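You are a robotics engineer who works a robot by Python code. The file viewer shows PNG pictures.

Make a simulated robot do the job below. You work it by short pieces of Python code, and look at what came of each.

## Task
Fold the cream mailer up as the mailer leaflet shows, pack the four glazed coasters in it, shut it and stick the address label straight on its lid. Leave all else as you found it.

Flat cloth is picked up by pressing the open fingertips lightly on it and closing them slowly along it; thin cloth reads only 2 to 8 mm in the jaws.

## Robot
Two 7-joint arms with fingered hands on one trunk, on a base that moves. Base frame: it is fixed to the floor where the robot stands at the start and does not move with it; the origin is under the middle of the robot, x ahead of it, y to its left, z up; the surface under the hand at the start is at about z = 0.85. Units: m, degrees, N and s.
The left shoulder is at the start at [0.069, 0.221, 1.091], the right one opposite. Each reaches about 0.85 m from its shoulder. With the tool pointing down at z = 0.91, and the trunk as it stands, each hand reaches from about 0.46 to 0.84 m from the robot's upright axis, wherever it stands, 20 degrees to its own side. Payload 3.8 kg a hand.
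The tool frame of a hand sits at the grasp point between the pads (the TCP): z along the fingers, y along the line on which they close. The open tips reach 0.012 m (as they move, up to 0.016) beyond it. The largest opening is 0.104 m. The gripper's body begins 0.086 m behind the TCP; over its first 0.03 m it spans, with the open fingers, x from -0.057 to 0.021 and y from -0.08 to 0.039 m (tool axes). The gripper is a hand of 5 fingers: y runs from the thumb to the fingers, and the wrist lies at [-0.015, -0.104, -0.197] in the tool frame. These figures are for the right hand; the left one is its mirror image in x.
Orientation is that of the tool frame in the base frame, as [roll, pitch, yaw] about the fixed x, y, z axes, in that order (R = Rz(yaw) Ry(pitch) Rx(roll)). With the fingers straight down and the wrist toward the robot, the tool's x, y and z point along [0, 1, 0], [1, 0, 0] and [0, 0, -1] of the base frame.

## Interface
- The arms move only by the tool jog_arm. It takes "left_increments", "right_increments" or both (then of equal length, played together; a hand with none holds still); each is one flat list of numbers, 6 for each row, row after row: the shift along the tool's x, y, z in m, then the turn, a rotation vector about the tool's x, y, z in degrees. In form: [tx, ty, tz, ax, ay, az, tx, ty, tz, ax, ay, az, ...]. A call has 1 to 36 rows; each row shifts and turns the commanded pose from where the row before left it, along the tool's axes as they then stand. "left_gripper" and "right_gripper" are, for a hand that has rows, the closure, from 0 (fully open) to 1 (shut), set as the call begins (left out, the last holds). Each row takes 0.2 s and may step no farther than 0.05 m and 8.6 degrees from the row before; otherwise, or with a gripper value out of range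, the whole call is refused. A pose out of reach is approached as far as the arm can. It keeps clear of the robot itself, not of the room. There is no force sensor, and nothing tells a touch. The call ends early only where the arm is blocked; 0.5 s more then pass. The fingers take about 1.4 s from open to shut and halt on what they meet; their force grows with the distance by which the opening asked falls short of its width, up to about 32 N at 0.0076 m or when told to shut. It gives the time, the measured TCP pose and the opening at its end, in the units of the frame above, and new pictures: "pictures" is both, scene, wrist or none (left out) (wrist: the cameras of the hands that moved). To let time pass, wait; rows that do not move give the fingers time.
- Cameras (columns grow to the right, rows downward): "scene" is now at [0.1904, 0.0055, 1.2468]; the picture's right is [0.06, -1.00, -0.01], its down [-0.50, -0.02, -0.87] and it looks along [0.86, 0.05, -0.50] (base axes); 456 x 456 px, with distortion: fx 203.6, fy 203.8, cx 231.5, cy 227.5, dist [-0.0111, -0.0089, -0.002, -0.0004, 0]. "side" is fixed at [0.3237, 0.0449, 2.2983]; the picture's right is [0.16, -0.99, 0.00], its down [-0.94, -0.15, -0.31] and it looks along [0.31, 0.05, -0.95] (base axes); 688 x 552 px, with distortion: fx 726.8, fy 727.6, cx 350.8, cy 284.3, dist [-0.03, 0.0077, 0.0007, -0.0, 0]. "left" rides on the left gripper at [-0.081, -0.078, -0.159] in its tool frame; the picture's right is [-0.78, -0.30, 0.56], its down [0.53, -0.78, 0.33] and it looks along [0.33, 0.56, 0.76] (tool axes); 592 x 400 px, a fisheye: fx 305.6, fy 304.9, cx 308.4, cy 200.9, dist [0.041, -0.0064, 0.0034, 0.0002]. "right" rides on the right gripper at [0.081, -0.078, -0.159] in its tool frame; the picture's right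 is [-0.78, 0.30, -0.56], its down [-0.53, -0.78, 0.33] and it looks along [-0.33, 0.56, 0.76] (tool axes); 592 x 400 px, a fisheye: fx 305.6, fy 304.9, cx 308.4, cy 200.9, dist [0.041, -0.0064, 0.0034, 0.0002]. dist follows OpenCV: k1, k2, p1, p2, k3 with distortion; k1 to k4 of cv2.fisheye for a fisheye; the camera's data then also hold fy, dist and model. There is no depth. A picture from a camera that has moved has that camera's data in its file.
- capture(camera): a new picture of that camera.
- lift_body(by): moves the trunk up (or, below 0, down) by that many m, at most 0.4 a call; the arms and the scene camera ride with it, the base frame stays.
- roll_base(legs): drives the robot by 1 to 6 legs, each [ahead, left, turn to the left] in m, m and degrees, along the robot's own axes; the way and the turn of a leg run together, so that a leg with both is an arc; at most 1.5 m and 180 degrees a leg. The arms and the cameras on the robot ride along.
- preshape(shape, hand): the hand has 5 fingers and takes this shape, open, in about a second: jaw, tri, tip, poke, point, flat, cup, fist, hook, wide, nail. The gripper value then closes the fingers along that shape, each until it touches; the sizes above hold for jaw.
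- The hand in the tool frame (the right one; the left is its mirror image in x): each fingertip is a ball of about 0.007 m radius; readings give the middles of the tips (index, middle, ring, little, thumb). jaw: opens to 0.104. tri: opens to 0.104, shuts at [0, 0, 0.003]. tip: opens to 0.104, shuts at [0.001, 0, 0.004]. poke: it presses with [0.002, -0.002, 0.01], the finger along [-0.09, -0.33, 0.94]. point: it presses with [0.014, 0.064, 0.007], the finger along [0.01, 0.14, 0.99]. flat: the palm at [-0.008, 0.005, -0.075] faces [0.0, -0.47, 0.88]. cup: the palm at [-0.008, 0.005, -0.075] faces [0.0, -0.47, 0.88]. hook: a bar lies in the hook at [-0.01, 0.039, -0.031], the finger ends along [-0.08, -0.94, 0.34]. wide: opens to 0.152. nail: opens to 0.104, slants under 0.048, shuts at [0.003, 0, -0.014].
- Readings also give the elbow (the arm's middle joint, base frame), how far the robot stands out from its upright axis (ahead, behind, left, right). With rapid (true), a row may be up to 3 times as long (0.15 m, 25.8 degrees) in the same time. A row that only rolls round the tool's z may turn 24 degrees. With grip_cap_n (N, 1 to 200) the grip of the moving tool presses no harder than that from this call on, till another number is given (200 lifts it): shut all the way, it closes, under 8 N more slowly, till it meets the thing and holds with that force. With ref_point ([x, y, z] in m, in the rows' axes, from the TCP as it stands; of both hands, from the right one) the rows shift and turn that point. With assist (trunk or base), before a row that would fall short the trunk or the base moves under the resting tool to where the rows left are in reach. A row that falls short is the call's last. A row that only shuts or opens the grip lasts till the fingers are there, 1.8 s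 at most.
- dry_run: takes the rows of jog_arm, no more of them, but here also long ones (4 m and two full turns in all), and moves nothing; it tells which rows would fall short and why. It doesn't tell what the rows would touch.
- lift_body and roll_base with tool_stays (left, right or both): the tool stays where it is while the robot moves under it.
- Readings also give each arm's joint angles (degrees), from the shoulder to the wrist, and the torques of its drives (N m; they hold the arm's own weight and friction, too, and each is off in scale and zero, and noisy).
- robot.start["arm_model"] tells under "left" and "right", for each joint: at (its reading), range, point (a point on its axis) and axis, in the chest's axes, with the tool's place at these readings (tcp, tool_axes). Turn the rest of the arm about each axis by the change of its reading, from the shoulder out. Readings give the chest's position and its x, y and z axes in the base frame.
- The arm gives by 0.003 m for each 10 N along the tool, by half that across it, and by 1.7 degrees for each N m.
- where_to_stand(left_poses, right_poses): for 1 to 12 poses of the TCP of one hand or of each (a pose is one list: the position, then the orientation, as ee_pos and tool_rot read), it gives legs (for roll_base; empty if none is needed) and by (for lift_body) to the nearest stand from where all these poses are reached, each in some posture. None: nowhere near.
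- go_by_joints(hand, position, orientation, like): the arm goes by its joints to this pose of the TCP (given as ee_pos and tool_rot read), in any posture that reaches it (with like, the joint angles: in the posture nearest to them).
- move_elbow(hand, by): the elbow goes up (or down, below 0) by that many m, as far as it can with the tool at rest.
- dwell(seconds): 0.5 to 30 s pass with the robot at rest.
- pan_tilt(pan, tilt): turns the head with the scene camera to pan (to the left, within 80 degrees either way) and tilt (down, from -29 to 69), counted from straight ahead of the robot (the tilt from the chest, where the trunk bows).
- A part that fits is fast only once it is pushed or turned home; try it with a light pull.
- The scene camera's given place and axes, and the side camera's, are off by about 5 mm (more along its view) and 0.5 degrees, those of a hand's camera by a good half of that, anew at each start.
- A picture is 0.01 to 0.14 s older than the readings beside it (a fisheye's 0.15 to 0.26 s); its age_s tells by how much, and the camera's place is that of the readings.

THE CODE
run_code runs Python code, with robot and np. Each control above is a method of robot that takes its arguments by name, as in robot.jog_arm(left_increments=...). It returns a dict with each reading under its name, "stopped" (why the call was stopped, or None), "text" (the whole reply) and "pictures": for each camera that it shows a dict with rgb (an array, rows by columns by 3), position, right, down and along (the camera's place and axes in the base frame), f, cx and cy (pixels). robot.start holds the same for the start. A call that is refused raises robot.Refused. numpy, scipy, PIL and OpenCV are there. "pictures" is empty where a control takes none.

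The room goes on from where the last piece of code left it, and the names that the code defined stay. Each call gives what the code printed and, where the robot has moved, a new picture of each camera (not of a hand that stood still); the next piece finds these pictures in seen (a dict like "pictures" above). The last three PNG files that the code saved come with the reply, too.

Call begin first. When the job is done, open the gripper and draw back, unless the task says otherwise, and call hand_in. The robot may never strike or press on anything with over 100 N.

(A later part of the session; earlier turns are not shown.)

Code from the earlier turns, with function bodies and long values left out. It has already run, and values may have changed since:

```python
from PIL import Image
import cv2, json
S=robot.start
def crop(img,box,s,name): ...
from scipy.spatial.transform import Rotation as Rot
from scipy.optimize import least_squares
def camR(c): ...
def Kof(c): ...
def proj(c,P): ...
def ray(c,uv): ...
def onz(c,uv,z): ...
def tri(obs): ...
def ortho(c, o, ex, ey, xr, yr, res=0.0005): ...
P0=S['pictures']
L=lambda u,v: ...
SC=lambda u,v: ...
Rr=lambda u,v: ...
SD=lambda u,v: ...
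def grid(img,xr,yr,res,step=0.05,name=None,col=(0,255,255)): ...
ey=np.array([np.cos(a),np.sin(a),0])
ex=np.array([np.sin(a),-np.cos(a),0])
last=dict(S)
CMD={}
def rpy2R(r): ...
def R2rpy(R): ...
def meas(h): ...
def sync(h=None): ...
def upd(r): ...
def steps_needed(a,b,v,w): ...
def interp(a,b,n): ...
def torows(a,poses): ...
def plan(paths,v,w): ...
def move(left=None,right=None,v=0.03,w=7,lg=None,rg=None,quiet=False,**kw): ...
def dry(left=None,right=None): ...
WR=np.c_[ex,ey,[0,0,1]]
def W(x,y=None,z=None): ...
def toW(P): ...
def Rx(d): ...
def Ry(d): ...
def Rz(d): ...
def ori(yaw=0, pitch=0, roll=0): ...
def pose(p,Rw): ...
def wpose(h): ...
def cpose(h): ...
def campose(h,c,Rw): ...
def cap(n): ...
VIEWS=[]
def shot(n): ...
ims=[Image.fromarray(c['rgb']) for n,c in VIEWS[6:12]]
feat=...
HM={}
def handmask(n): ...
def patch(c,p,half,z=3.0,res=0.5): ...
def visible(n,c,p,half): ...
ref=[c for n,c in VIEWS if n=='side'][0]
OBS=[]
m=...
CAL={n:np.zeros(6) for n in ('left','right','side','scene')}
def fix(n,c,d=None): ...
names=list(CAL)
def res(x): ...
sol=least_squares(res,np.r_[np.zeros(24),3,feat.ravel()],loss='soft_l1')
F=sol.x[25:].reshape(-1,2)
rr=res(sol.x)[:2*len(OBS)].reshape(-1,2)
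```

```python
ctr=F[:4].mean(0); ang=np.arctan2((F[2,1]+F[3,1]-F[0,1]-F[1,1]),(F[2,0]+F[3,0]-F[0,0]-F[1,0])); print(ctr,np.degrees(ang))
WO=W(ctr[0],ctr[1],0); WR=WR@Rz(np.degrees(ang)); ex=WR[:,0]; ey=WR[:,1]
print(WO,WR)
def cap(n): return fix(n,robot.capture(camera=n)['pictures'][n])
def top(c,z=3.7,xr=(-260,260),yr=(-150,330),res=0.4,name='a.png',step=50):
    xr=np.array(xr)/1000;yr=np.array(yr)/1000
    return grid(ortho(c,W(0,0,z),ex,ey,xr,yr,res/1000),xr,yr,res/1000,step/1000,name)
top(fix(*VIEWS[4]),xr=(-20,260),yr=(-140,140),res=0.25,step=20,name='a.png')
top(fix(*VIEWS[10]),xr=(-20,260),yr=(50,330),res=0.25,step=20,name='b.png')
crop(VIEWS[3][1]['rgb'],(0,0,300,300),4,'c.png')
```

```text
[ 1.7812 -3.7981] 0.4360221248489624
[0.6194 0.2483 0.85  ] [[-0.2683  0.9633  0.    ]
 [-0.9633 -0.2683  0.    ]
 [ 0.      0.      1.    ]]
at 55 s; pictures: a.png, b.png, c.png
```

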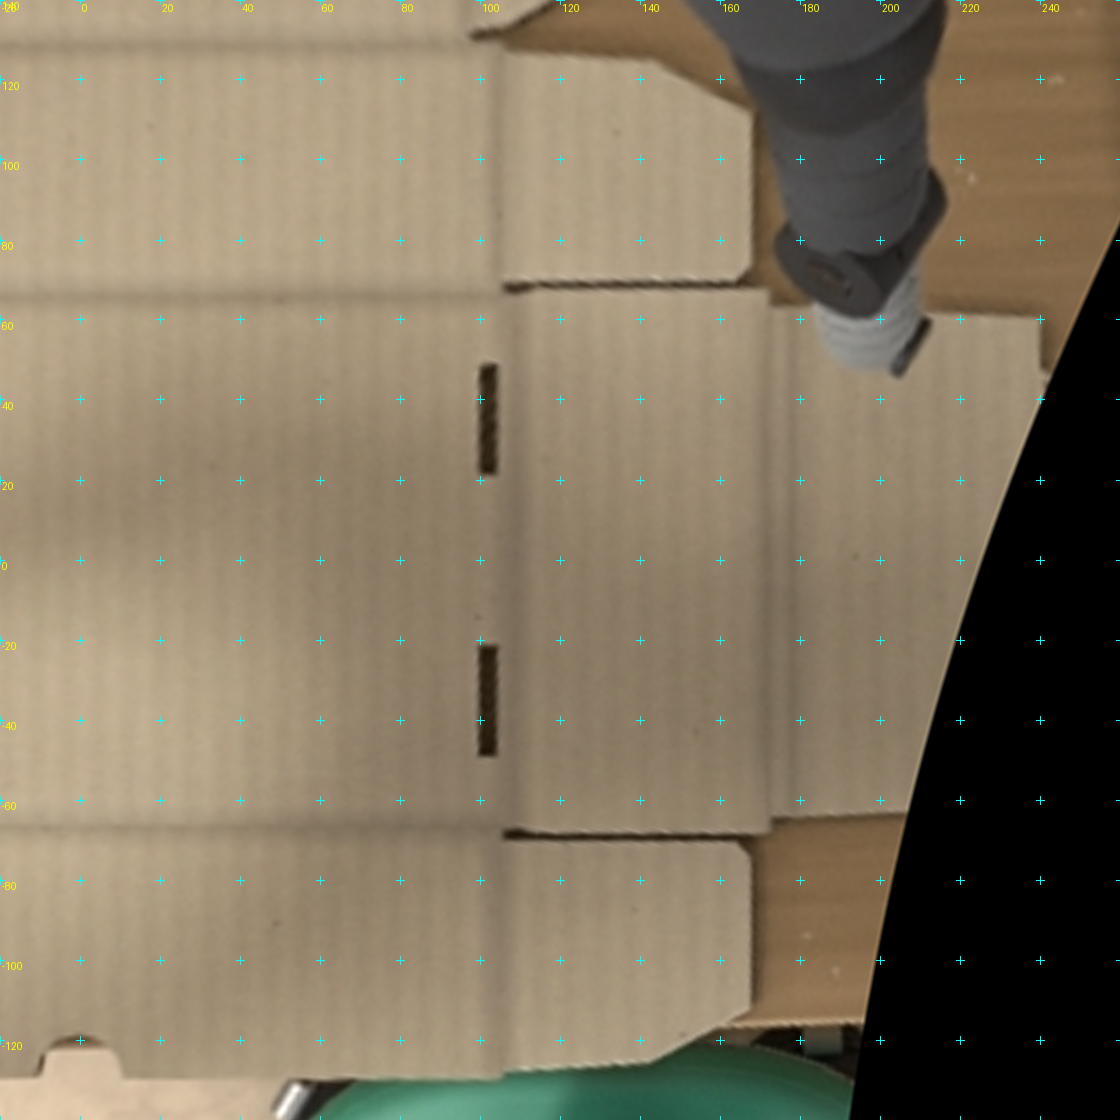

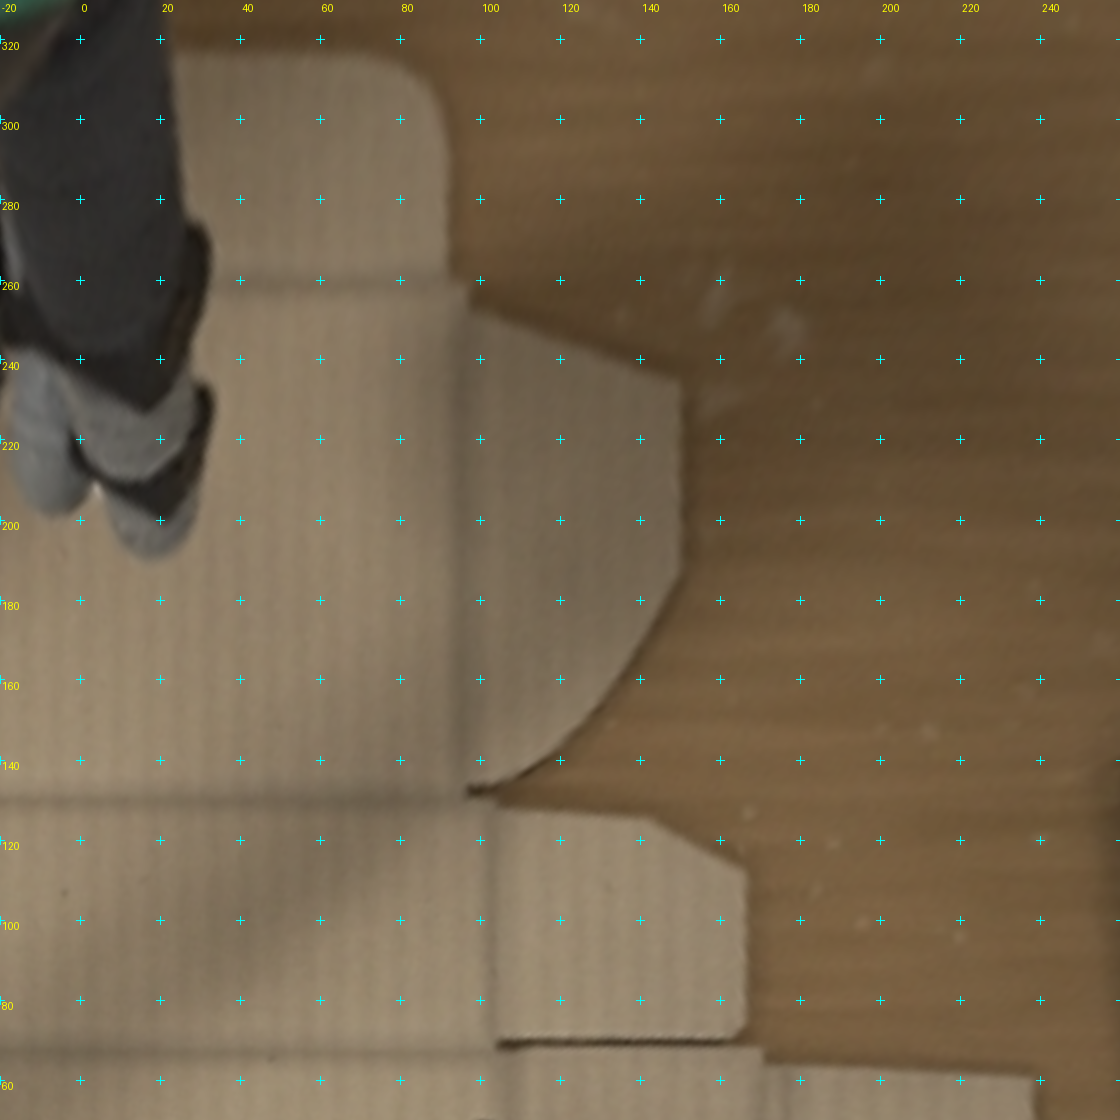

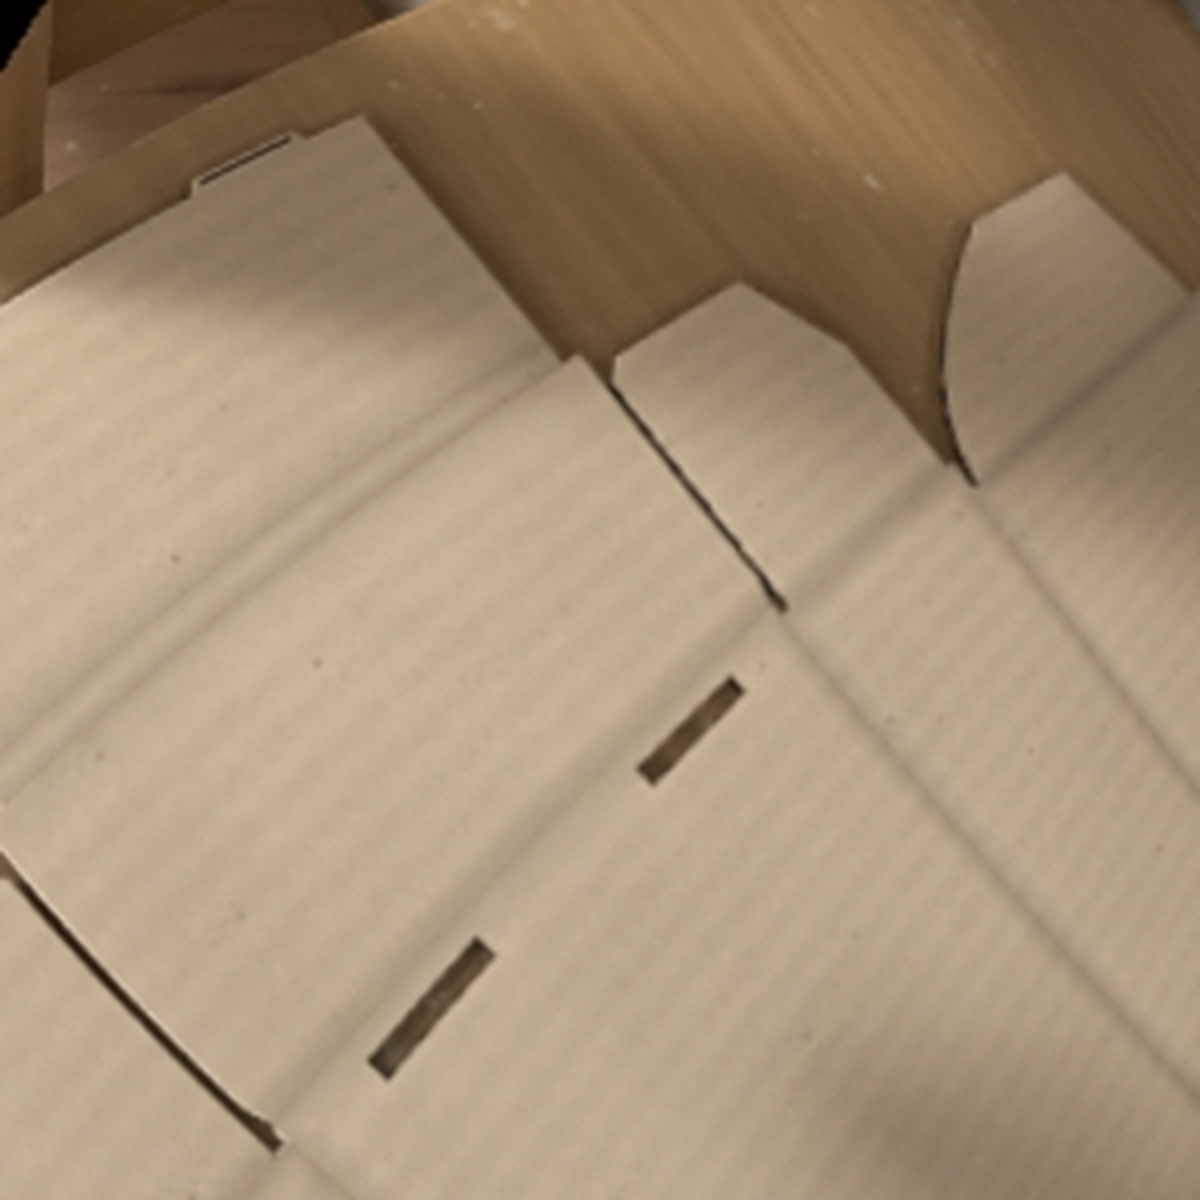

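```python
def go(h,p,Rw,fixup=True,**kw):
    # free-air move with resync of the bookkeeping
    sync(h); tg=pose(p,Rw); r=move(**{h:tg},quiet=True,**kw)
    if fixup and not r['stopped']:
        for i in range(3):
            q,R=meas(h); e=np.linalg.norm(q-tg[0])*1000; ea=np.degrees(Rot.from_matrix(R@tg[1].T).magnitude())
            if e<0.9 and ea<0.5: break
            sync(h); r=move(**{h:tg},quiet=True)
    st(h); return r
def st(h):
    p,R=wpose(h); pc,Rc=cpose(h)
    print(h,'at',np.round(p,1),'dev',np.round(p-pc,1),np.round(np.degrees(Rot.from_matrix(R@Rc.T).as_rotvec()),1),'w',last[h+'_width'],'q',last[h+'_joint angles'])
upd(robot.dwell(seconds=0.5))
go('right',[-20,-130,250],ori(80,30,0))
SH={}
ims=[]
def toolview(c,h,x=0):
    p,R=meas(h)
    xr=(-0.14,0.14);yr=(-0.04,0.24)
    im=ortho(c,p+R[:,0]*x,R[:,1],-R[:,2],xr,yr,0.0006)
    return grid(im,xr,yr,0.0006,0.02)
for s,g in [('jaw',0),('jaw',1),('point',0),('poke',0),('flat',0),('nail',0.8),('hook',0),('wide',0),('fist',0)]:
    upd(robot.preshape(shape=s,hand='right'))
    if g: move(right=CMD['right'],rg=g,quiet=True)
    upd(robot.dwell(seconds=0.7))
    SH[(s,g)]=np.array(last['right_fingertips'])*1000; print(s,g,last['right_width'],np.round(SH[(s,g)]).tolist())
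    ims.append(toolview(cap('scene'),'right'))
m=Image.new('RGB',(467*3,467*3))
for i,im in enumerate(ims): m.paste(im,(467*(i%3),467*(i//3)))
m.save('a.png')
```

```text
right at [ -21.3 -130.6  248.7] dev [-1.3 -0.6 -1.3] [-0.3 -0.1  0.1] w 0.1038 q [85.0, 32.4, -49.1, 112.9, 94.6, -57.7, -5.6]
jaw 0 0.1038 [[6.0, 58.0, 3.0], [-11.0, 60.0, 4.0], [-28.0, 59.0, 0.0], [-43.0, 57.0, -19.0], [0.0, -59.0, 2.0]]
jaw 1 0.0 [[6.0, 5.0, 4.0], [-7.0, 2.0, 2.0], [-28.0, 3.0, 1.0], [-43.0, 5.0, -12.0], [1.0, -0.0, 0.0]]
point 0 0.0 [[14.0, 61.0, 0.0], [-8.0, -8.0, -58.0], [-25.0, -8.0, -62.0], [-36.0, -10.0, -67.0], [19.0, 31.0, -28.0]]
poke 0 0.0 [[2.0, 1.0, 2.0], [-9.0, -4.0, -48.0], [-24.0, -6.0, -55.0], [-38.0, -9.0, -61.0], [6.0, -3.0, -41.0]]
flat 0 0.0 [[12.0, 97.0, -25.0], [-11.0, 106.0, -19.0], [-32.0, 98.0, -24.0], [-55.0, 76.0, -36.0], [43.0, 56.0, -47.0]]
nail 0.8 0.0212 [[3.0, 19.0, -13.0], [-9.0, -4.0, -47.0], [-25.0, -8.0, -55.0], [-36.0, -8.0, -61.0], [1.0, -18.0, -14.0]]
hook 0 0.0399 [[8.0, 32.0, -16.0], [-10.0, 37.0, -10.0], [-28.0, 30.0, -15.0], [-46.0, 21.0, -30.0], [49.0, 49.0, -42.0]]
wide 0 0.152 [[5.0, 82.0, -14.0], [-11.0, 83.0, -14.0], [-28.0, 84.0, -17.0], [-45.0, 76.0, -36.0], [1.0, -84.0, -15.0]]
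fist 0 0.0 [[5.0, -5.0, -58.0], [-10.0, -7.0, -58.0], [-25.0, -10.0, -64.0], [-37.0, -10.0, -67.0], [18.0, 18.0, -19.0]]
at 84 s; pictures: scene, right, side, a.png
```

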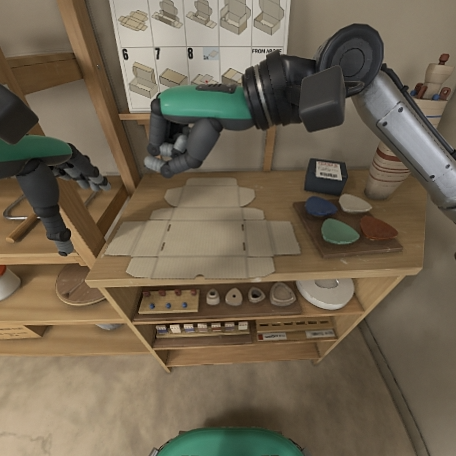

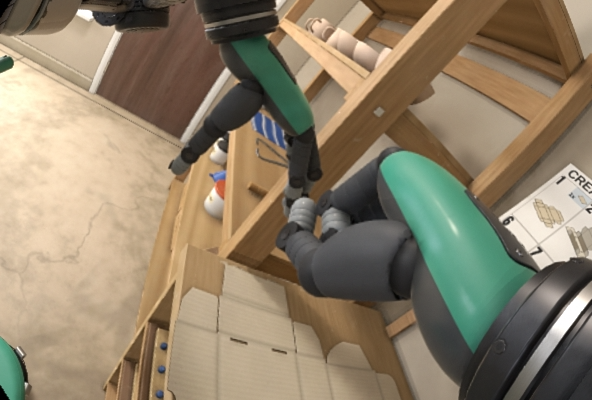

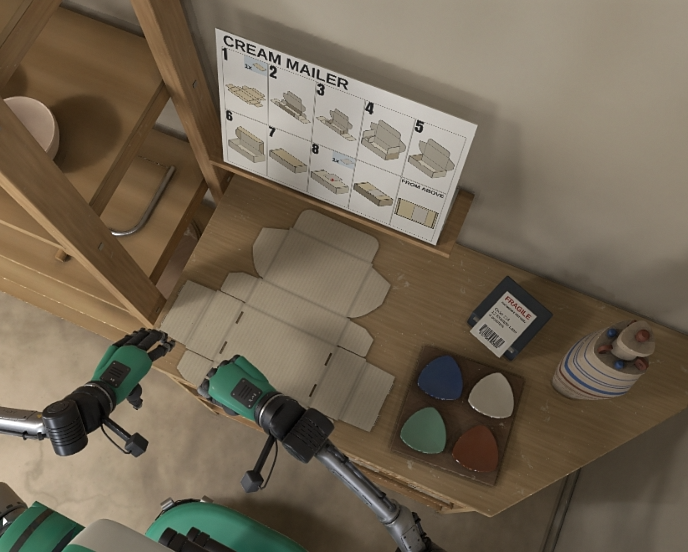

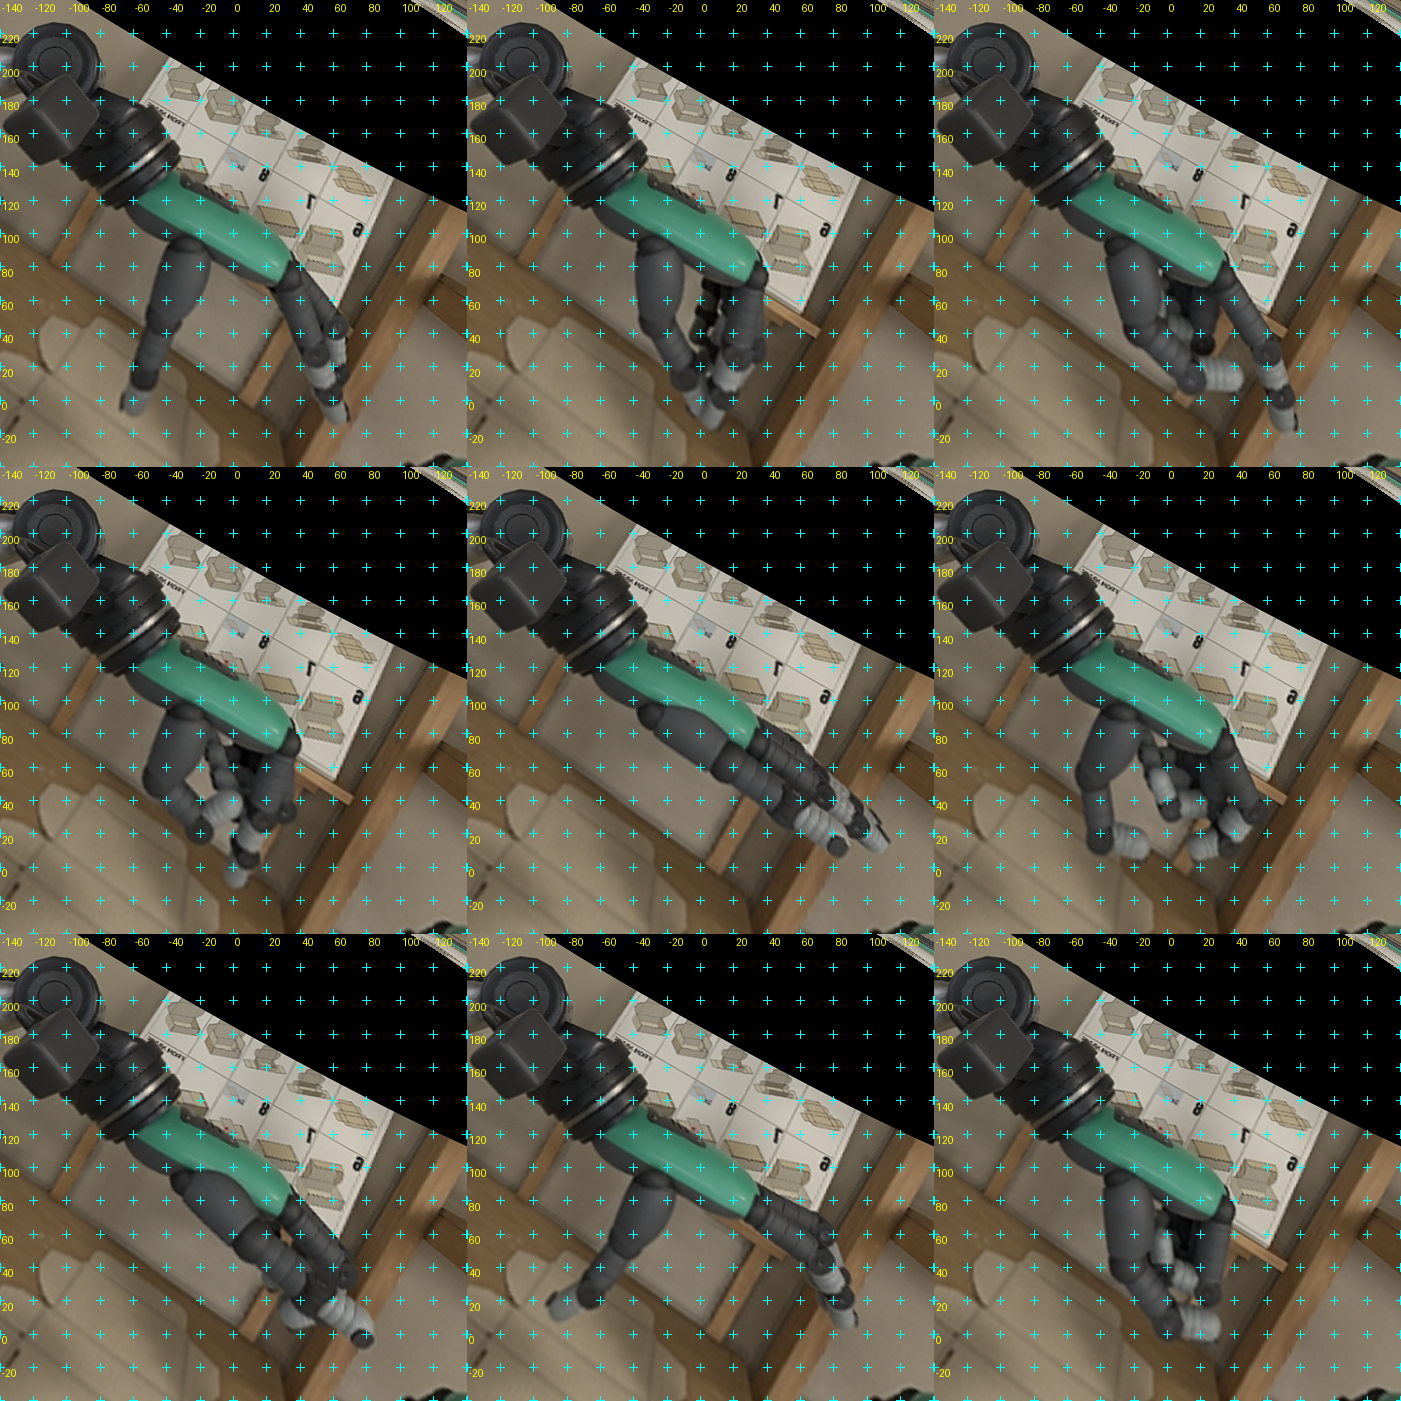

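```python
upd(robot.preshape(shape='jaw',hand='right'))
def tips(h):
    p,R=wpose(h); return p+np.array(last[h+'_fingertips'])*1000@R.T
def mv(h,p=None,Rw=None,d=None,**kw):
    pc,Rc=cpose(h)
    if p is None: p=pc
    if d is not None: p=np.array(p,float)+np.array(d,float)
    kw.setdefault('quiet',True)
    return move(**{h:pose(p,Rc if Rw is None else Rw)},**kw)
RH=ori(80,0,0)
go('right',[20,10,60],RH,rg=0.1)
go('right',[20,10,22],RH)
print(np.round(tips('right'),1))
for i in range(7):
    mv('right',d=[0,0,-1.5]); p,_=wpose('right')
    print(np.round(cpose('right')[0][2],1),np.round(p,1),np.round(tips('right')[:,2],1),last['right_joint torques'])
```

```text
right at [19.5  9.6 60.1] dev [-0.5 -0.4  0.1] [ 0.1 -0.2  0.2] w 0.0921 q [88.2, 18.6, -66.0, 73.8, 90.1, -72.4, -31.1]
right at [21.6 10.5 22.4] dev [1.6 0.5 0.4] [-0.1  0.  -0.2] w 0.0921 q [84.3, 19.1, -66.8, 74.1, 88.1, -69.4, -32.3]
[[-32.6  14.2  19.1]
 [-30.4  31.3  18.9]
 [-27.4  47.9  21.2]
 [-23.9  60.9  39. ]
 [ 74.5   1.2  19.3]]
20.5 [22.2 10.6 19.7] [16.4 16.2 18.5 36.3 16.6] [18.52, -0.75, 7.12, 2.91, 0.42, 0.81, -0.04]
19.0 [21.5  9.7 18.1] [14.8 14.6 16.9 34.7 15. ] [18.54, -0.39, 7.09, 2.62, 0.48, 0.76, -0.06]
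17.5 [21.3 10.6 15.7] [12.4 12.2 14.5 32.3 12.6] [19.18, -0.8, 7.02, 2.62, 0.48, 0.75, -0.09]
16.0 [20.4  9.7 16.6] [13.3 13.1 15.4 33.2 13.5] [18.7, -0.39, 6.77, 2.35, 0.4, 0.77, -0.05]
14.5 [19.6  9.4 15.9] [12.7 11.6 14.7 32.6 12.7] [17.39, -0.03, 6.72, 3.22, 0.39, 0.56, 0.0]
13.0 [19.5  9.4 15.9] [13.  11.9 15.1 33.  12.4] [16.38, -0.03, 5.93, 2.61, 0.22, 0.35, -0.06]
11.5 [20.4 10.3 12.7] [ 9.9  9.6 12.3 30.3  8.7] [15.63, -0.04, 4.96, 1.99, 0.18, 0.12, -0.07]
at 95 s; pictures: scene, right, side
```

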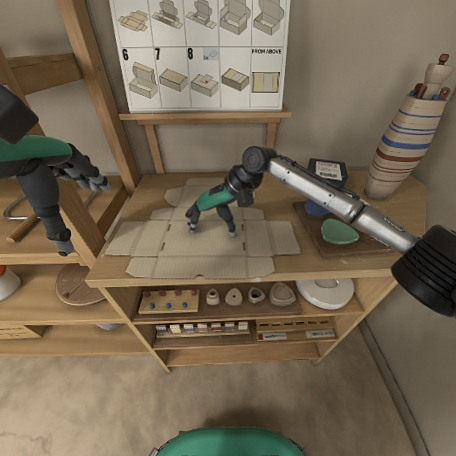

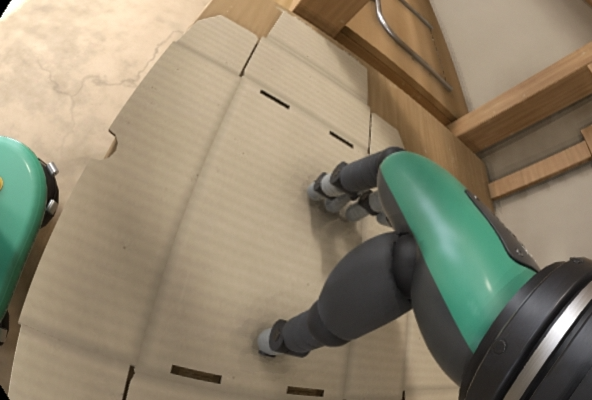

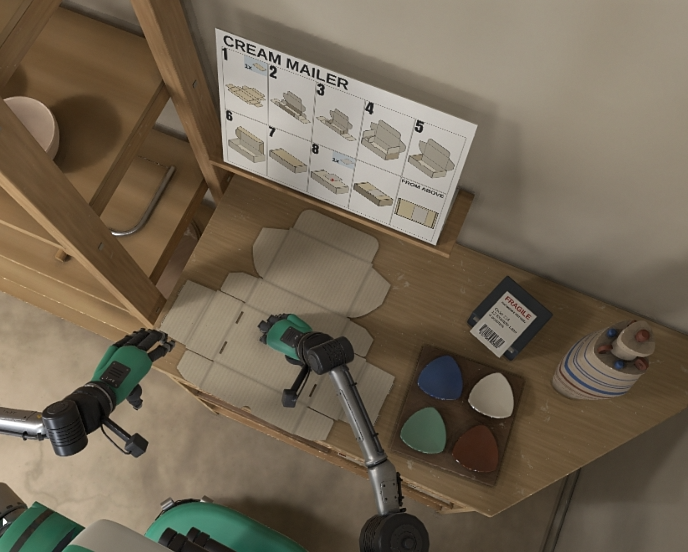

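```python
AM=S['arm_model']
def fk(h,q):
    m=AM[h]; T=np.eye(4); ax=[];pt=[]
    for i in range(7):
        a=np.array(m['axis'][i]);a=a/np.linalg.norm(a);p=np.array(m['point'][i])
        ax.append(T[:3,:3]@a); pt.append(T[:3,:3]@p+T[:3,3])
        R=Rot.from_rotvec(a*np.radians(q[i]-m['at'][i])).as_matrix(); M=np.eye(4);M[:3,:3]=R;M[:3,3]=p-R@p; T=T@M
    return T[:3,:3]@np.array(m['tcp'])+T[:3,3],T[:3,:3]@np.array(m['tool_axes']).T,np.array(ax),np.array(pt)
def chest(): return np.array(last['chest position']),np.array(last['chest axes']).T
p,R,ax,pt=fk('right',last['right_joint angles']); cp,cR=chest()
print(cp+cR@p,cp+cR.T@p,last['right_ee_pos'])
mv('right',d=[0,-35,0],v=0.005); st('right'); print(last['right_joint torques'])
top(cap('side'),xr=(-330,330),yr=(-200,330),res=0.6)
```

```text
[0.6233 0.2267 0.8629] [0.6462 0.5389 1.0962] [0.6238, 0.2259, 0.8627]
right at [ 22.7 -23.9  14.6] dev [2.7 1.1 3.1] [0.7 0.7 0.1] w 0.0927 q [82.2, 24.4, -68.6, 85.4, 86.5, -66.4, -26.7]
[14.76, 0.34, 5.47, 2.59, 0.37, -0.31, 0.01]
at 97 s; pictures: scene, right, side, a.png
```

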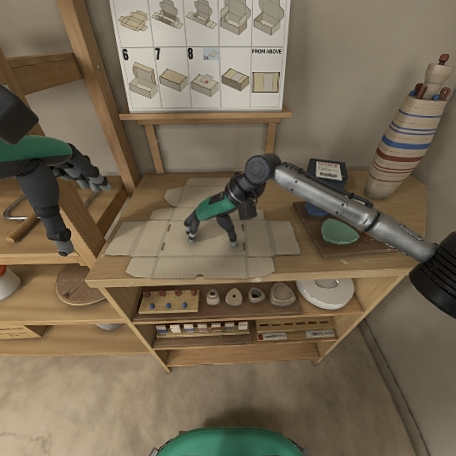

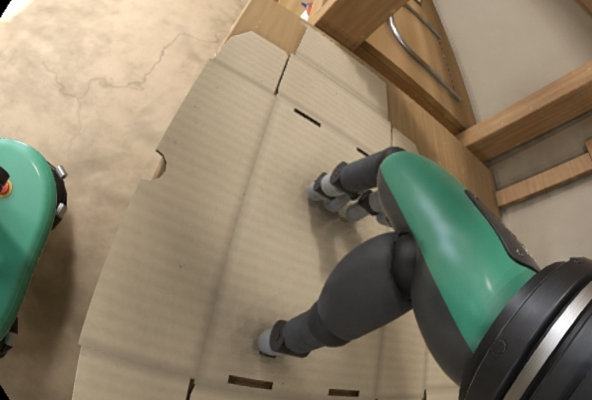

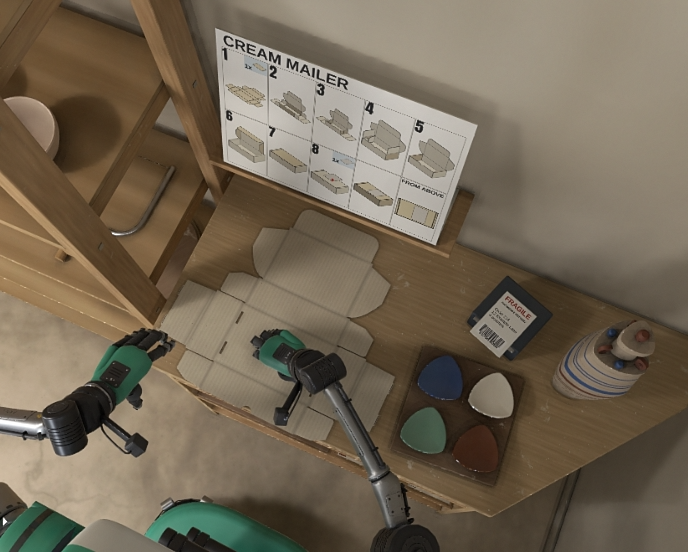

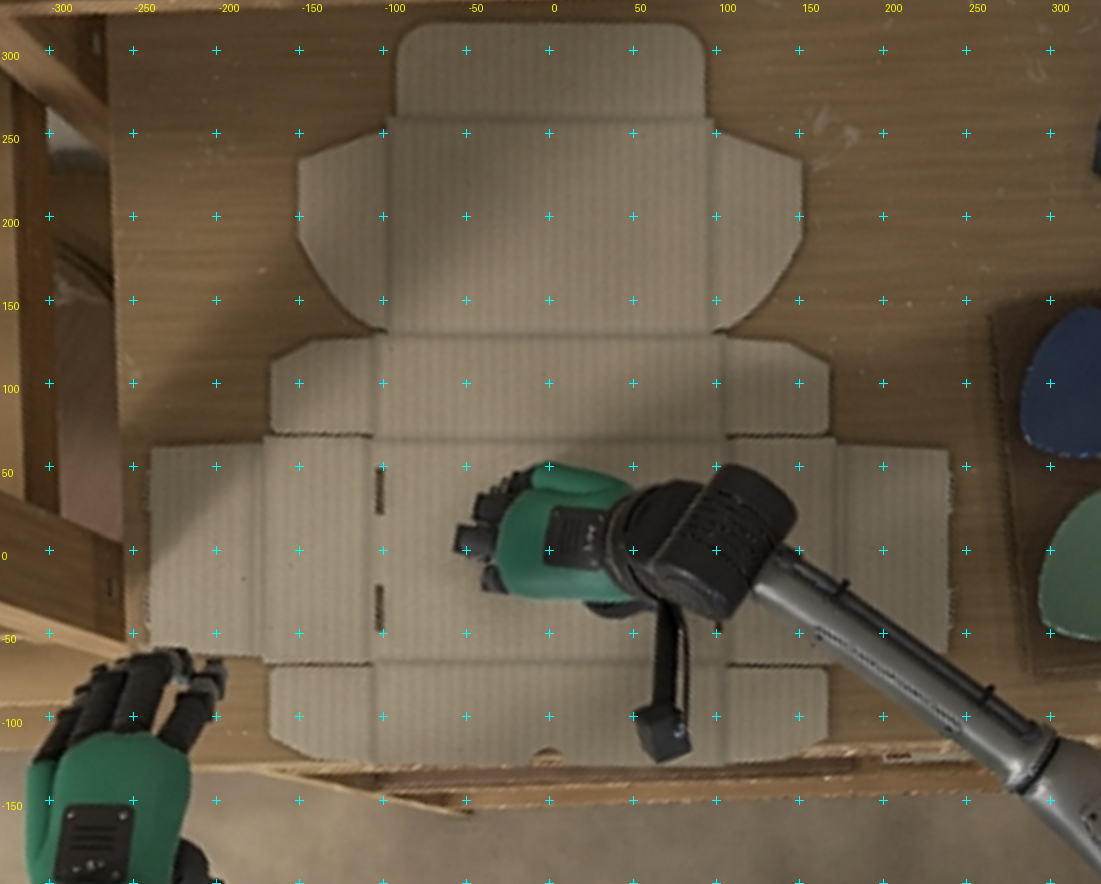

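```python
LOG=[]
def upd(r):
    last.update({k:v for k,v in r.items() if k!='pictures'})
    LOG.append({k:v for k,v in r.items() if k not in('pictures','text')}); return r
def jacW(h,pW=None):
    p,R,ax,pt=fk(h,last[h+'_joint angles']); cp,cR=chest()
    if pW is not None: p=cR.T@(W(pW)-cp)
    Jv=np.cross(ax,p-pt)@cR.T@WR; Jw=ax@cR.T@WR
    return Jv,Jw
SIG=np.array([0.5,0.35,0.25,0.3,0.05,0.04,0.03])
def tq(h,n=3):
    a=[]
    for i in range(n): a.append(upd(robot.dwell(seconds=0.5))[h+'_joint torques'])
    return np.mean(a,0)
def force(h,dt,pW=None):
    Jv,_=jacW(h,pW); F=np.linalg.lstsq(Jv/SIG[:,None],-dt/SIG,rcond=None)[0]
    return F
t1=tq('right'); print(t1)
mv('right',d=[0,0,8]); t0=tq('right'); print(t0)
Jv,Jw=jacW('right'); print(np.c_[Jv,Jw])
for x in (-30,0,20,50,70): F=force('right',t1-t0,[x,-20,4]); print(x,F,np.round((jacW('right',[x,-20,4])[0]@F+(t1-t0))/SIG,1))
```

```text
[14.8033  0.1467  5.1233  2.1867  0.2    -0.3467 -0.05  ]
[17.9467 -0.1233  7.7167  2.58    0.3533  0.79   -0.02  ]
[[ 0.0016  0.2215  0.4742  1.     -0.0072  0.0001]
 [ 0.5222  0.2447 -0.0854 -0.0023 -0.3254 -0.9456]
 [-0.0491  0.1691  0.4209  0.4161  0.8595 -0.2968]
 [-0.2178 -0.2826  0.127   0.3368  0.1575  0.9283]
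 [-0.1105 -0.18    0.0555 -0.8069  0.5564  0.1983]
 [-0.1613  0.127   0.0888  0.5029  0.8231 -0.2637]
 [-0.0178 -0.0328  0.0089 -0.5931  0.1065 -0.7981]]
-30 [-1.0147  1.8914  4.9843] [-0.6 -0.6  0.7 -0.3 -0.2 -0.3  1.5]
0 [-1.5483  1.9934  5.2533] [-0.3 -1.5  0.8  0.2 -0.4 -0.3 -0.3]
20 [-1.9585  2.0105  5.4195] [-0.2 -2.1  0.7  0.6 -0.4 -0.5 -1.5]
50 [-2.6599  1.9534  5.6038] [-0.  -3.3  0.5  1.4  0.1 -1.1 -3.1]
70 [-3.177   1.8656  5.6502] [ 0.  -4.1  0.2  1.9  0.6 -1.6 -4.1]
at 100 s; pictures: scene, right, side
```

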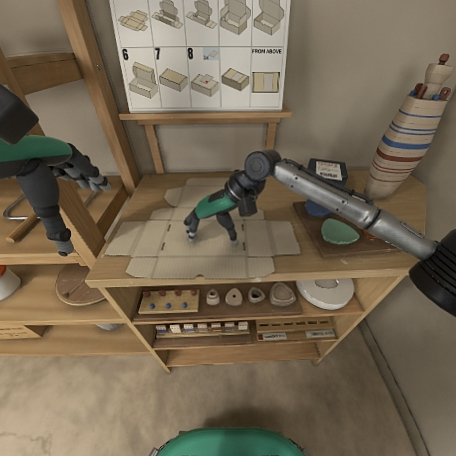

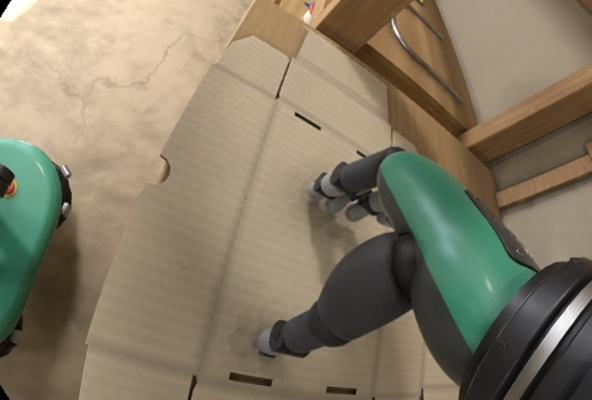

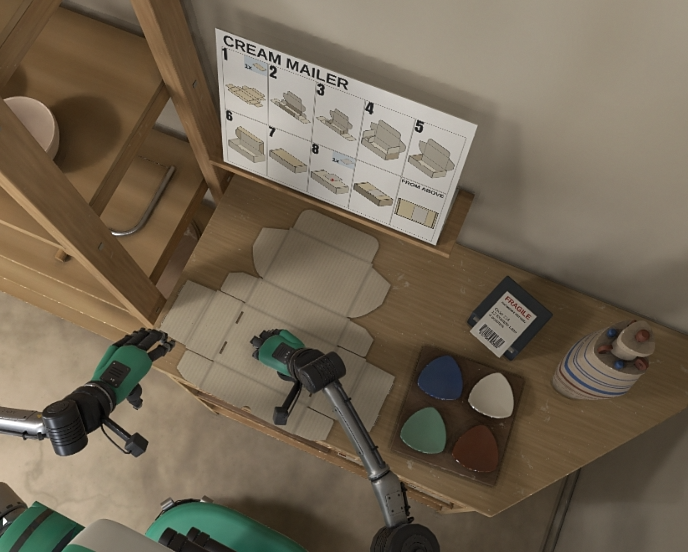

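```python
mv('right',d=[0,30,20])
upd(robot.preshape(shape='wide',hand='right'))
RH=ori(82,0,0)
mv('right',[0,10,6],RH,rg=0)
def touch(h,dirn,step=1.5,n=8,thr=3,pW=None,t0=None,verbose=True):
    dirn=np.array(dirn,float)
    if t0 is None: t0=tq(h,2)
    for i in range(n):
        mv(h,d=dirn*step); F=force(h,np.array(last[h+'_joint torques'])-t0,pW)
        if verbose: print(np.round(cpose(h)[0],1),np.round(wpose(h)[0],1),'F',np.round(F,1))
        if -F@dirn>thr: break
    return t0
t0=touch('right',[0,0,-1],thr=4,n=10); print(np.round(tips('right'),1))
mv('right',d=[0,-12,0],v=0.004); print(force('right',tq('right')-t0))
top(cap('side'),xr=(-330,330),yr=(-200,330),res=0.6)
```

```text
[ 0.  10.   4.5] [ 4.3 10.3  4.1] F [ 0.3 -0.2  0.5]
[ 0. 10.  3.] [ 2.3 10.6  3.1] F [-0.  -0.4  0. ]
[ 0.  10.   1.5] [ 2.4 11.8  0.1] F [ 0.7 -0.1  0.6]
[ 0. 10.  0.] [ 1.4 10.2 -0.5] F [ 0.2 -0.3  0.3]
[ 0.  10.  -1.5] [ 1.1 10.1 -1.7] F [ 0.5 -0.4  0.8]
[ 0. 10. -3.] [ 2.  10.1 -2.2] F [ 0.4 -0.1  0.5]
[ 0.  10.  -4.5] [ 0.8  9.7 -5.1] F [0.2 0.5 3.1]
[ 0. 10. -6.] [ 0.9  9.7 -5.6] F [0.3 0.4 4.4]
[[-81.1  14.4   9.9]
 [-80.8  32.2   9. ]
 [-78.1  48.5  11.9]
 [-69.4  65.9  33. ]
 [ 84.2  -1.6   8.9]]
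[-1.9517  2.0573  4.5274]
at 112 s; pictures: scene, right, side, a.png
```

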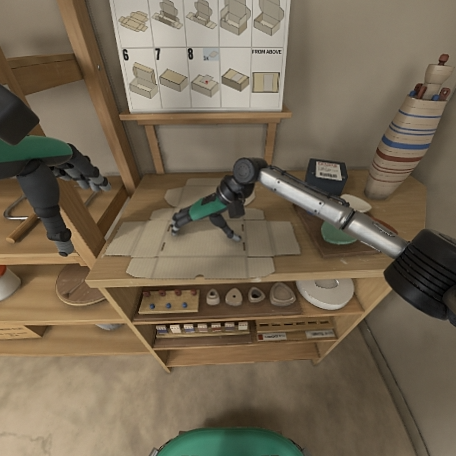

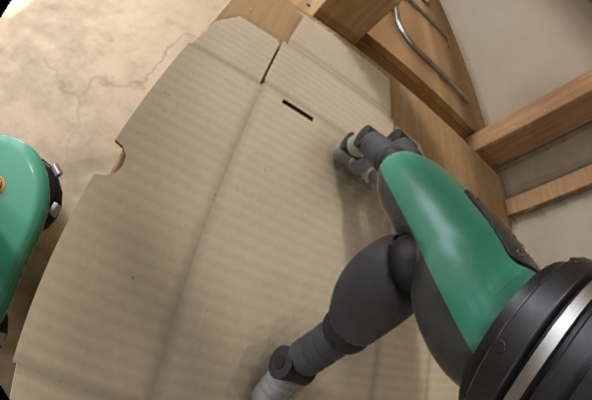

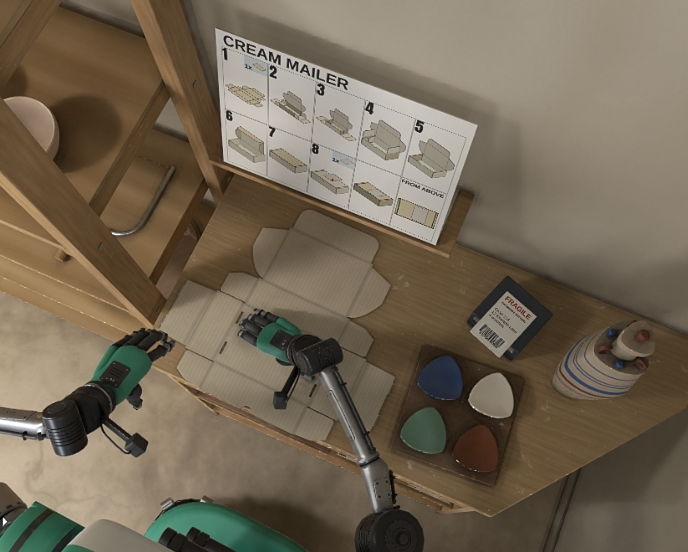

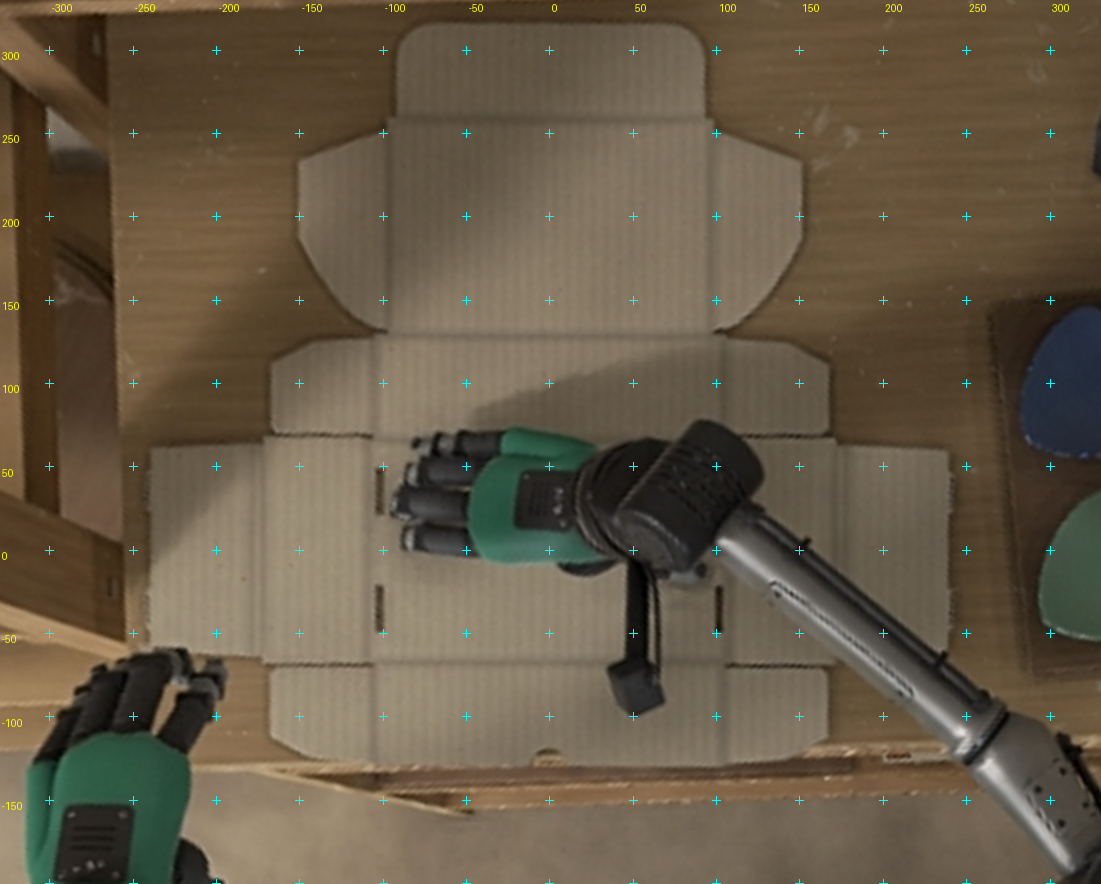

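```python
for n,uv in [('left',(250+776/4-.375,40+536/4-.375)),('right',(181/3-.33,159/3-.33))]:
    print(toW(onz(fix(n,P0[n]),uv,0.8537)[0]))
def mir(h,p): 
    p=np.array(p,float); return p*[-1,1,1] if h=='left' else p
def at(h,pt,P,Rw): return pose(np.array(P,float)-Rw@mir(h,pt),Rw)
FLAT=(-11,106,-19)
def arc(c,r,a,x): return np.array([x,c[0]-r*np.cos(np.radians(a)),c[1]+r*np.sin(np.radians(a))])
RL=ori(-25,24,0)
path=[at('left',FLAT,[-60,-190,120],RL),at('left',FLAT,[40,-170,-20],RL),at('left',FLAT,[40,-131,-20],RL),at('left',FLAT,[40,-131,10],RL),at('left',FLAT,[40,-76,45],RL),at('left',FLAT,[40,-40,40],RL)]
sync('left'); dry(left=path)
```

```text
[103.053   34.8224   3.7   ]
[99.9736 35.1762  3.7   ]
left hand would fall short: row 1, 2, 3, 4, 5, 6 (row 1: joint 4 at its end (1 is at the shoulder); short by 0.194 m and 28.0 degrees; another posture of the arm reaches the last pose; with assist the robot looks for a place from which the rows are in reach)
left fingertips at the last pose, as now bent (base frame): [[0.535, 0.228, 0.85], [0.547, 0.24, 0.85], [0.558, 0.254, 0.854], [0.559, 0.272, 0.87], [0.458, 0.303, 0.804]]
at 112 s; pictures: scene, side
```

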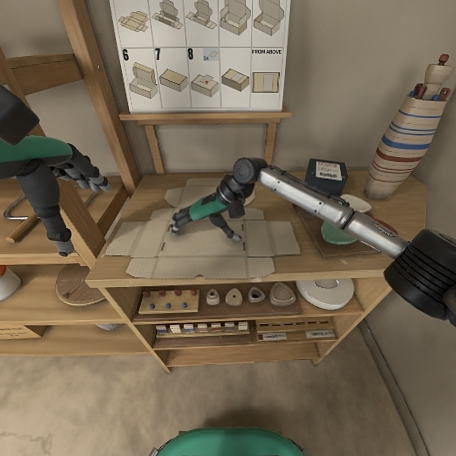

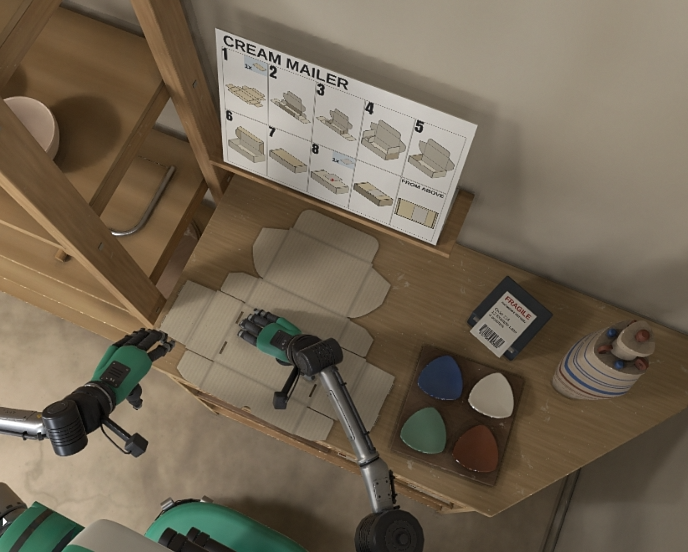

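```python
RING=(-32,98,-24)
def dry(left=None,right=None):
    a={}
    for h,p in (('left',left),('right',right)):
        if p is not None: a[h+'_increments']=torows(CMD[h],p if isinstance(p,list) else [p])
    r=robot.dry_run(**a); print(' | '.join(l for l in r['text'].split('\n') if 'fingertips' not in l)); return r
for yaw in (-35,-45,-55):
    RL=ori(yaw,24,0)
    path=[at('left',RING,[0,-150,120],RL),at('left',RING,[40,-155,30],RL),at('left',RING,[50,-155,-20],RL),at('left',RING,[50,-131,-20],RL),at('left',RING,[50,-131,10],RL),at('left',RING,[50,-76,45],RL),at('left',RING,[50,-40,40],RL)]
    dry(left=path)
```

```text
left hand would fall short: row 1, 2, 3, 4, 5, 6, 7 (row 1: joint 4 at its end (1 is at the shoulder); short by 0.204 m and 37.0 degrees; another posture of the arm reaches the last pose; with assist the robot looks for a place from which the rows are in reach)
left hand would fall short: row 1, 2, 3, 4, 5, 6, 7 (row 1: joint 4 at its end (1 is at the shoulder); short by 0.194 m and 47.0 degrees; another posture of the arm reaches the last pose; with assist the robot looks for a place from which the rows are in reach)
left hand would fall short: row 1, 2, 3, 4, 5, 6, 7 (row 1: joint 4 at its end (1 is at the shoulder); short by 0.184 m and 55.0 degrees; another posture of the arm reaches the last pose; with assist the robot looks for a place from which the rows are in reach)
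at 112 s; pictures: scene, side
```

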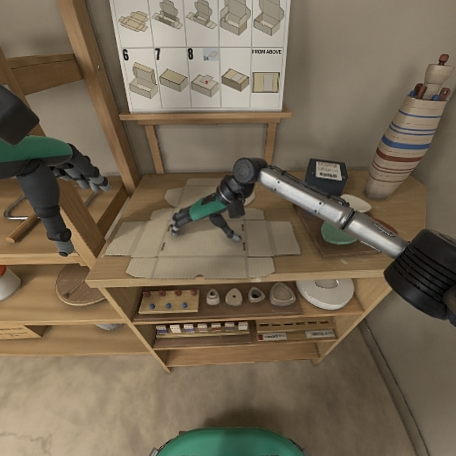

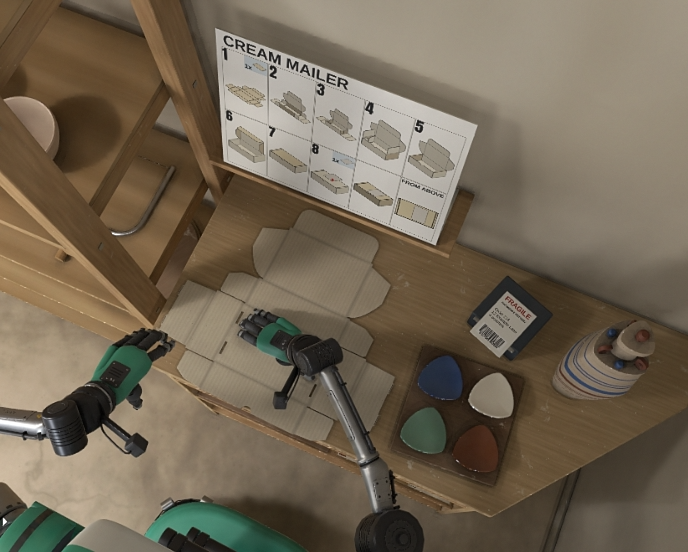

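```python
def ik(h,tg,q0=None,shift=(0,0,0),wq=0.002):
    cp,cR=chest(); cp=cp+WR@np.array(shift)/1000
    q0=np.array(last[h+'_joint angles'] if q0 is None else q0,float); rg=np.array(AM[h]['range'])
    pt_=cR.T@(tg[0]-cp); Rt=cR.T@tg[1]
    def f(q):
        p,R,_,_=fk(h,q)
        return np.r_[(p-pt_)*1000,np.degrees(Rot.from_matrix(R@Rt.T).as_rotvec())*3,(q-q0)*wq*10]
    s=least_squares(f,np.clip(q0,rg[:,0]+1.01,rg[:,1]-1.01),bounds=(rg[:,0]+1,rg[:,1]-1),max_nfev=60)
    r=f(s.x); _,_,_,pt=fk(h,s.x)
    return s.x,np.linalg.norm(r[:3]),np.linalg.norm(r[3:6])/3,toW(cp+pt@cR.T)
def chk(h,poses,shift=(0,0,0),q0=None):
    q=q0
    for tg in poses:
        q,e,ea,pt=ik(h,tg,q,shift)
        print(h[0],np.round(toW(tg[0])),'e %.1f %.1f'%(e,ea),np.round(q),'elbow',np.round(pt[3]),'wr',np.round(pt[5]))
for q4 in (2,30,60,90,120,144):
    q=list(last['left_joint angles']); q[3]=q4; _,_,_,pt=fk('left',q); print(q4,np.linalg.norm(pt[5]-pt[1]))
print(toW(chest()[0]))
RL=ori(-40,24,0)
path=[at('left',RING,[50,-155,60],RL),at('left',RING,[50,-155,-20],RL),at('left',RING,[50,-131,-20],RL),at('left',RING,[50,-40,40],RL)]
for sh in [(0,0,0),(0,0,60),(0,-50,50)]:
    print(sh); chk('left',path,sh); chk('right',[CMD['right']],sh)
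```

```text
2 0.6209834489745628
30 0.6143090043908743
60 0.566858302033627
90 0.4809690508199096
120 0.3626277495362481
144 0.25025064730377833
[  60.1519 -539.7088  249.9   ]
(0, 0, 0)
l [  23. -237.   -2.] e 44.6 13.4 [ 25.  64. -43. 143.  38. -34.  26.] elbow [-415. -444.  106.] wr [-128. -283.  111.]
l [  23. -237.  -82.] e 12.8 2.3 [-10.  49. -33. 143.   1. -34.  25.] elbow [-369. -550.   42.] wr [-105. -353.   40.]
l [  23. -213.  -82.] e 1.3 0.2 [ -5.  47. -33. 143.   5. -40.  24.] elbow [-364. -534.   33.] wr [-101. -337.   55.]
l [  23. -122.  -22.] e 0.0 0.0 [ 19.  43. -33. 136.  26. -51.  18.] elbow [-348. -444.   23.] wr [-101. -247.  116.]
r [-0. -2. -6.] e 0.0 0.0 [ 83.  17. -70.  73.  88. -66. -34.] elbow [ 342. -228.  157.] wr [105.  -2. 191.]
(0, 0, 60)
l [  23. -237.   -2.] e 24.0 4.8 [ 11.  62. -50. 143.  -7. -33.  49.] elbow [-407. -482.  144.] wr [-112. -341.  108.]
l [  23. -237.  -82.] e 0.0 0.0 [  3.  56. -51. 136. -20. -33.  51.] elbow [-389. -508.  118.] wr [-101. -362.   56.]
l [  23. -213.  -82.] e 0.0 0.0 [  8.  55. -52. 134. -14. -33.  49.] elbow [-386. -492.  114.] wr [-101. -338.   56.]
l [  23. -122.  -22.] e 0.0 0.0 [ 31.  54. -54. 130.  13. -37.  38.] elbow [-382. -419.  126.] wr [-101. -247.  116.]
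r [-0. -2. -6.] e 0.0 0.0 [ 78.  16. -72.  70.  86. -61. -38.] elbow [ 337. -236.  192.] wr [105.  -2. 191.]
(0, -50, 50)
l [  23. -237.   -2.] e 3.2 0.5 [ 45.  65. -73. 143.  -1. -42.  60.] elbow [-413. -458.  173.] wr [-102. -358.  134.]
l [  23. -237.  -82.] e 0.0 0.0 [ 35.  60. -74. 132. -17. -36.  66.] elbow [-400. -473.  139.] wr [-101. -362.   56.]
l [  23. -213.  -82.] e 0.0 0.0 [ 39.  59. -74. 129. -12. -34.  64.] elbow [-395. -461.  139.] wr [-101. -338.   56.]
l [  23. -122.  -22.] e 0.0 0.0 [ 59.  56. -77. 122.  14. -33.  52.] elbow [-385. -404.  170.] wr [-101. -247.  116.]
r [-0. -2. -6.] e 0.0 0.0 [ 82.   7. -69.  50.  90. -65. -49.] elbow [ 291. -274.  201.] wr [105.  -2. 191.]
at 112 s; pictures: none, as the robot has not moved
```

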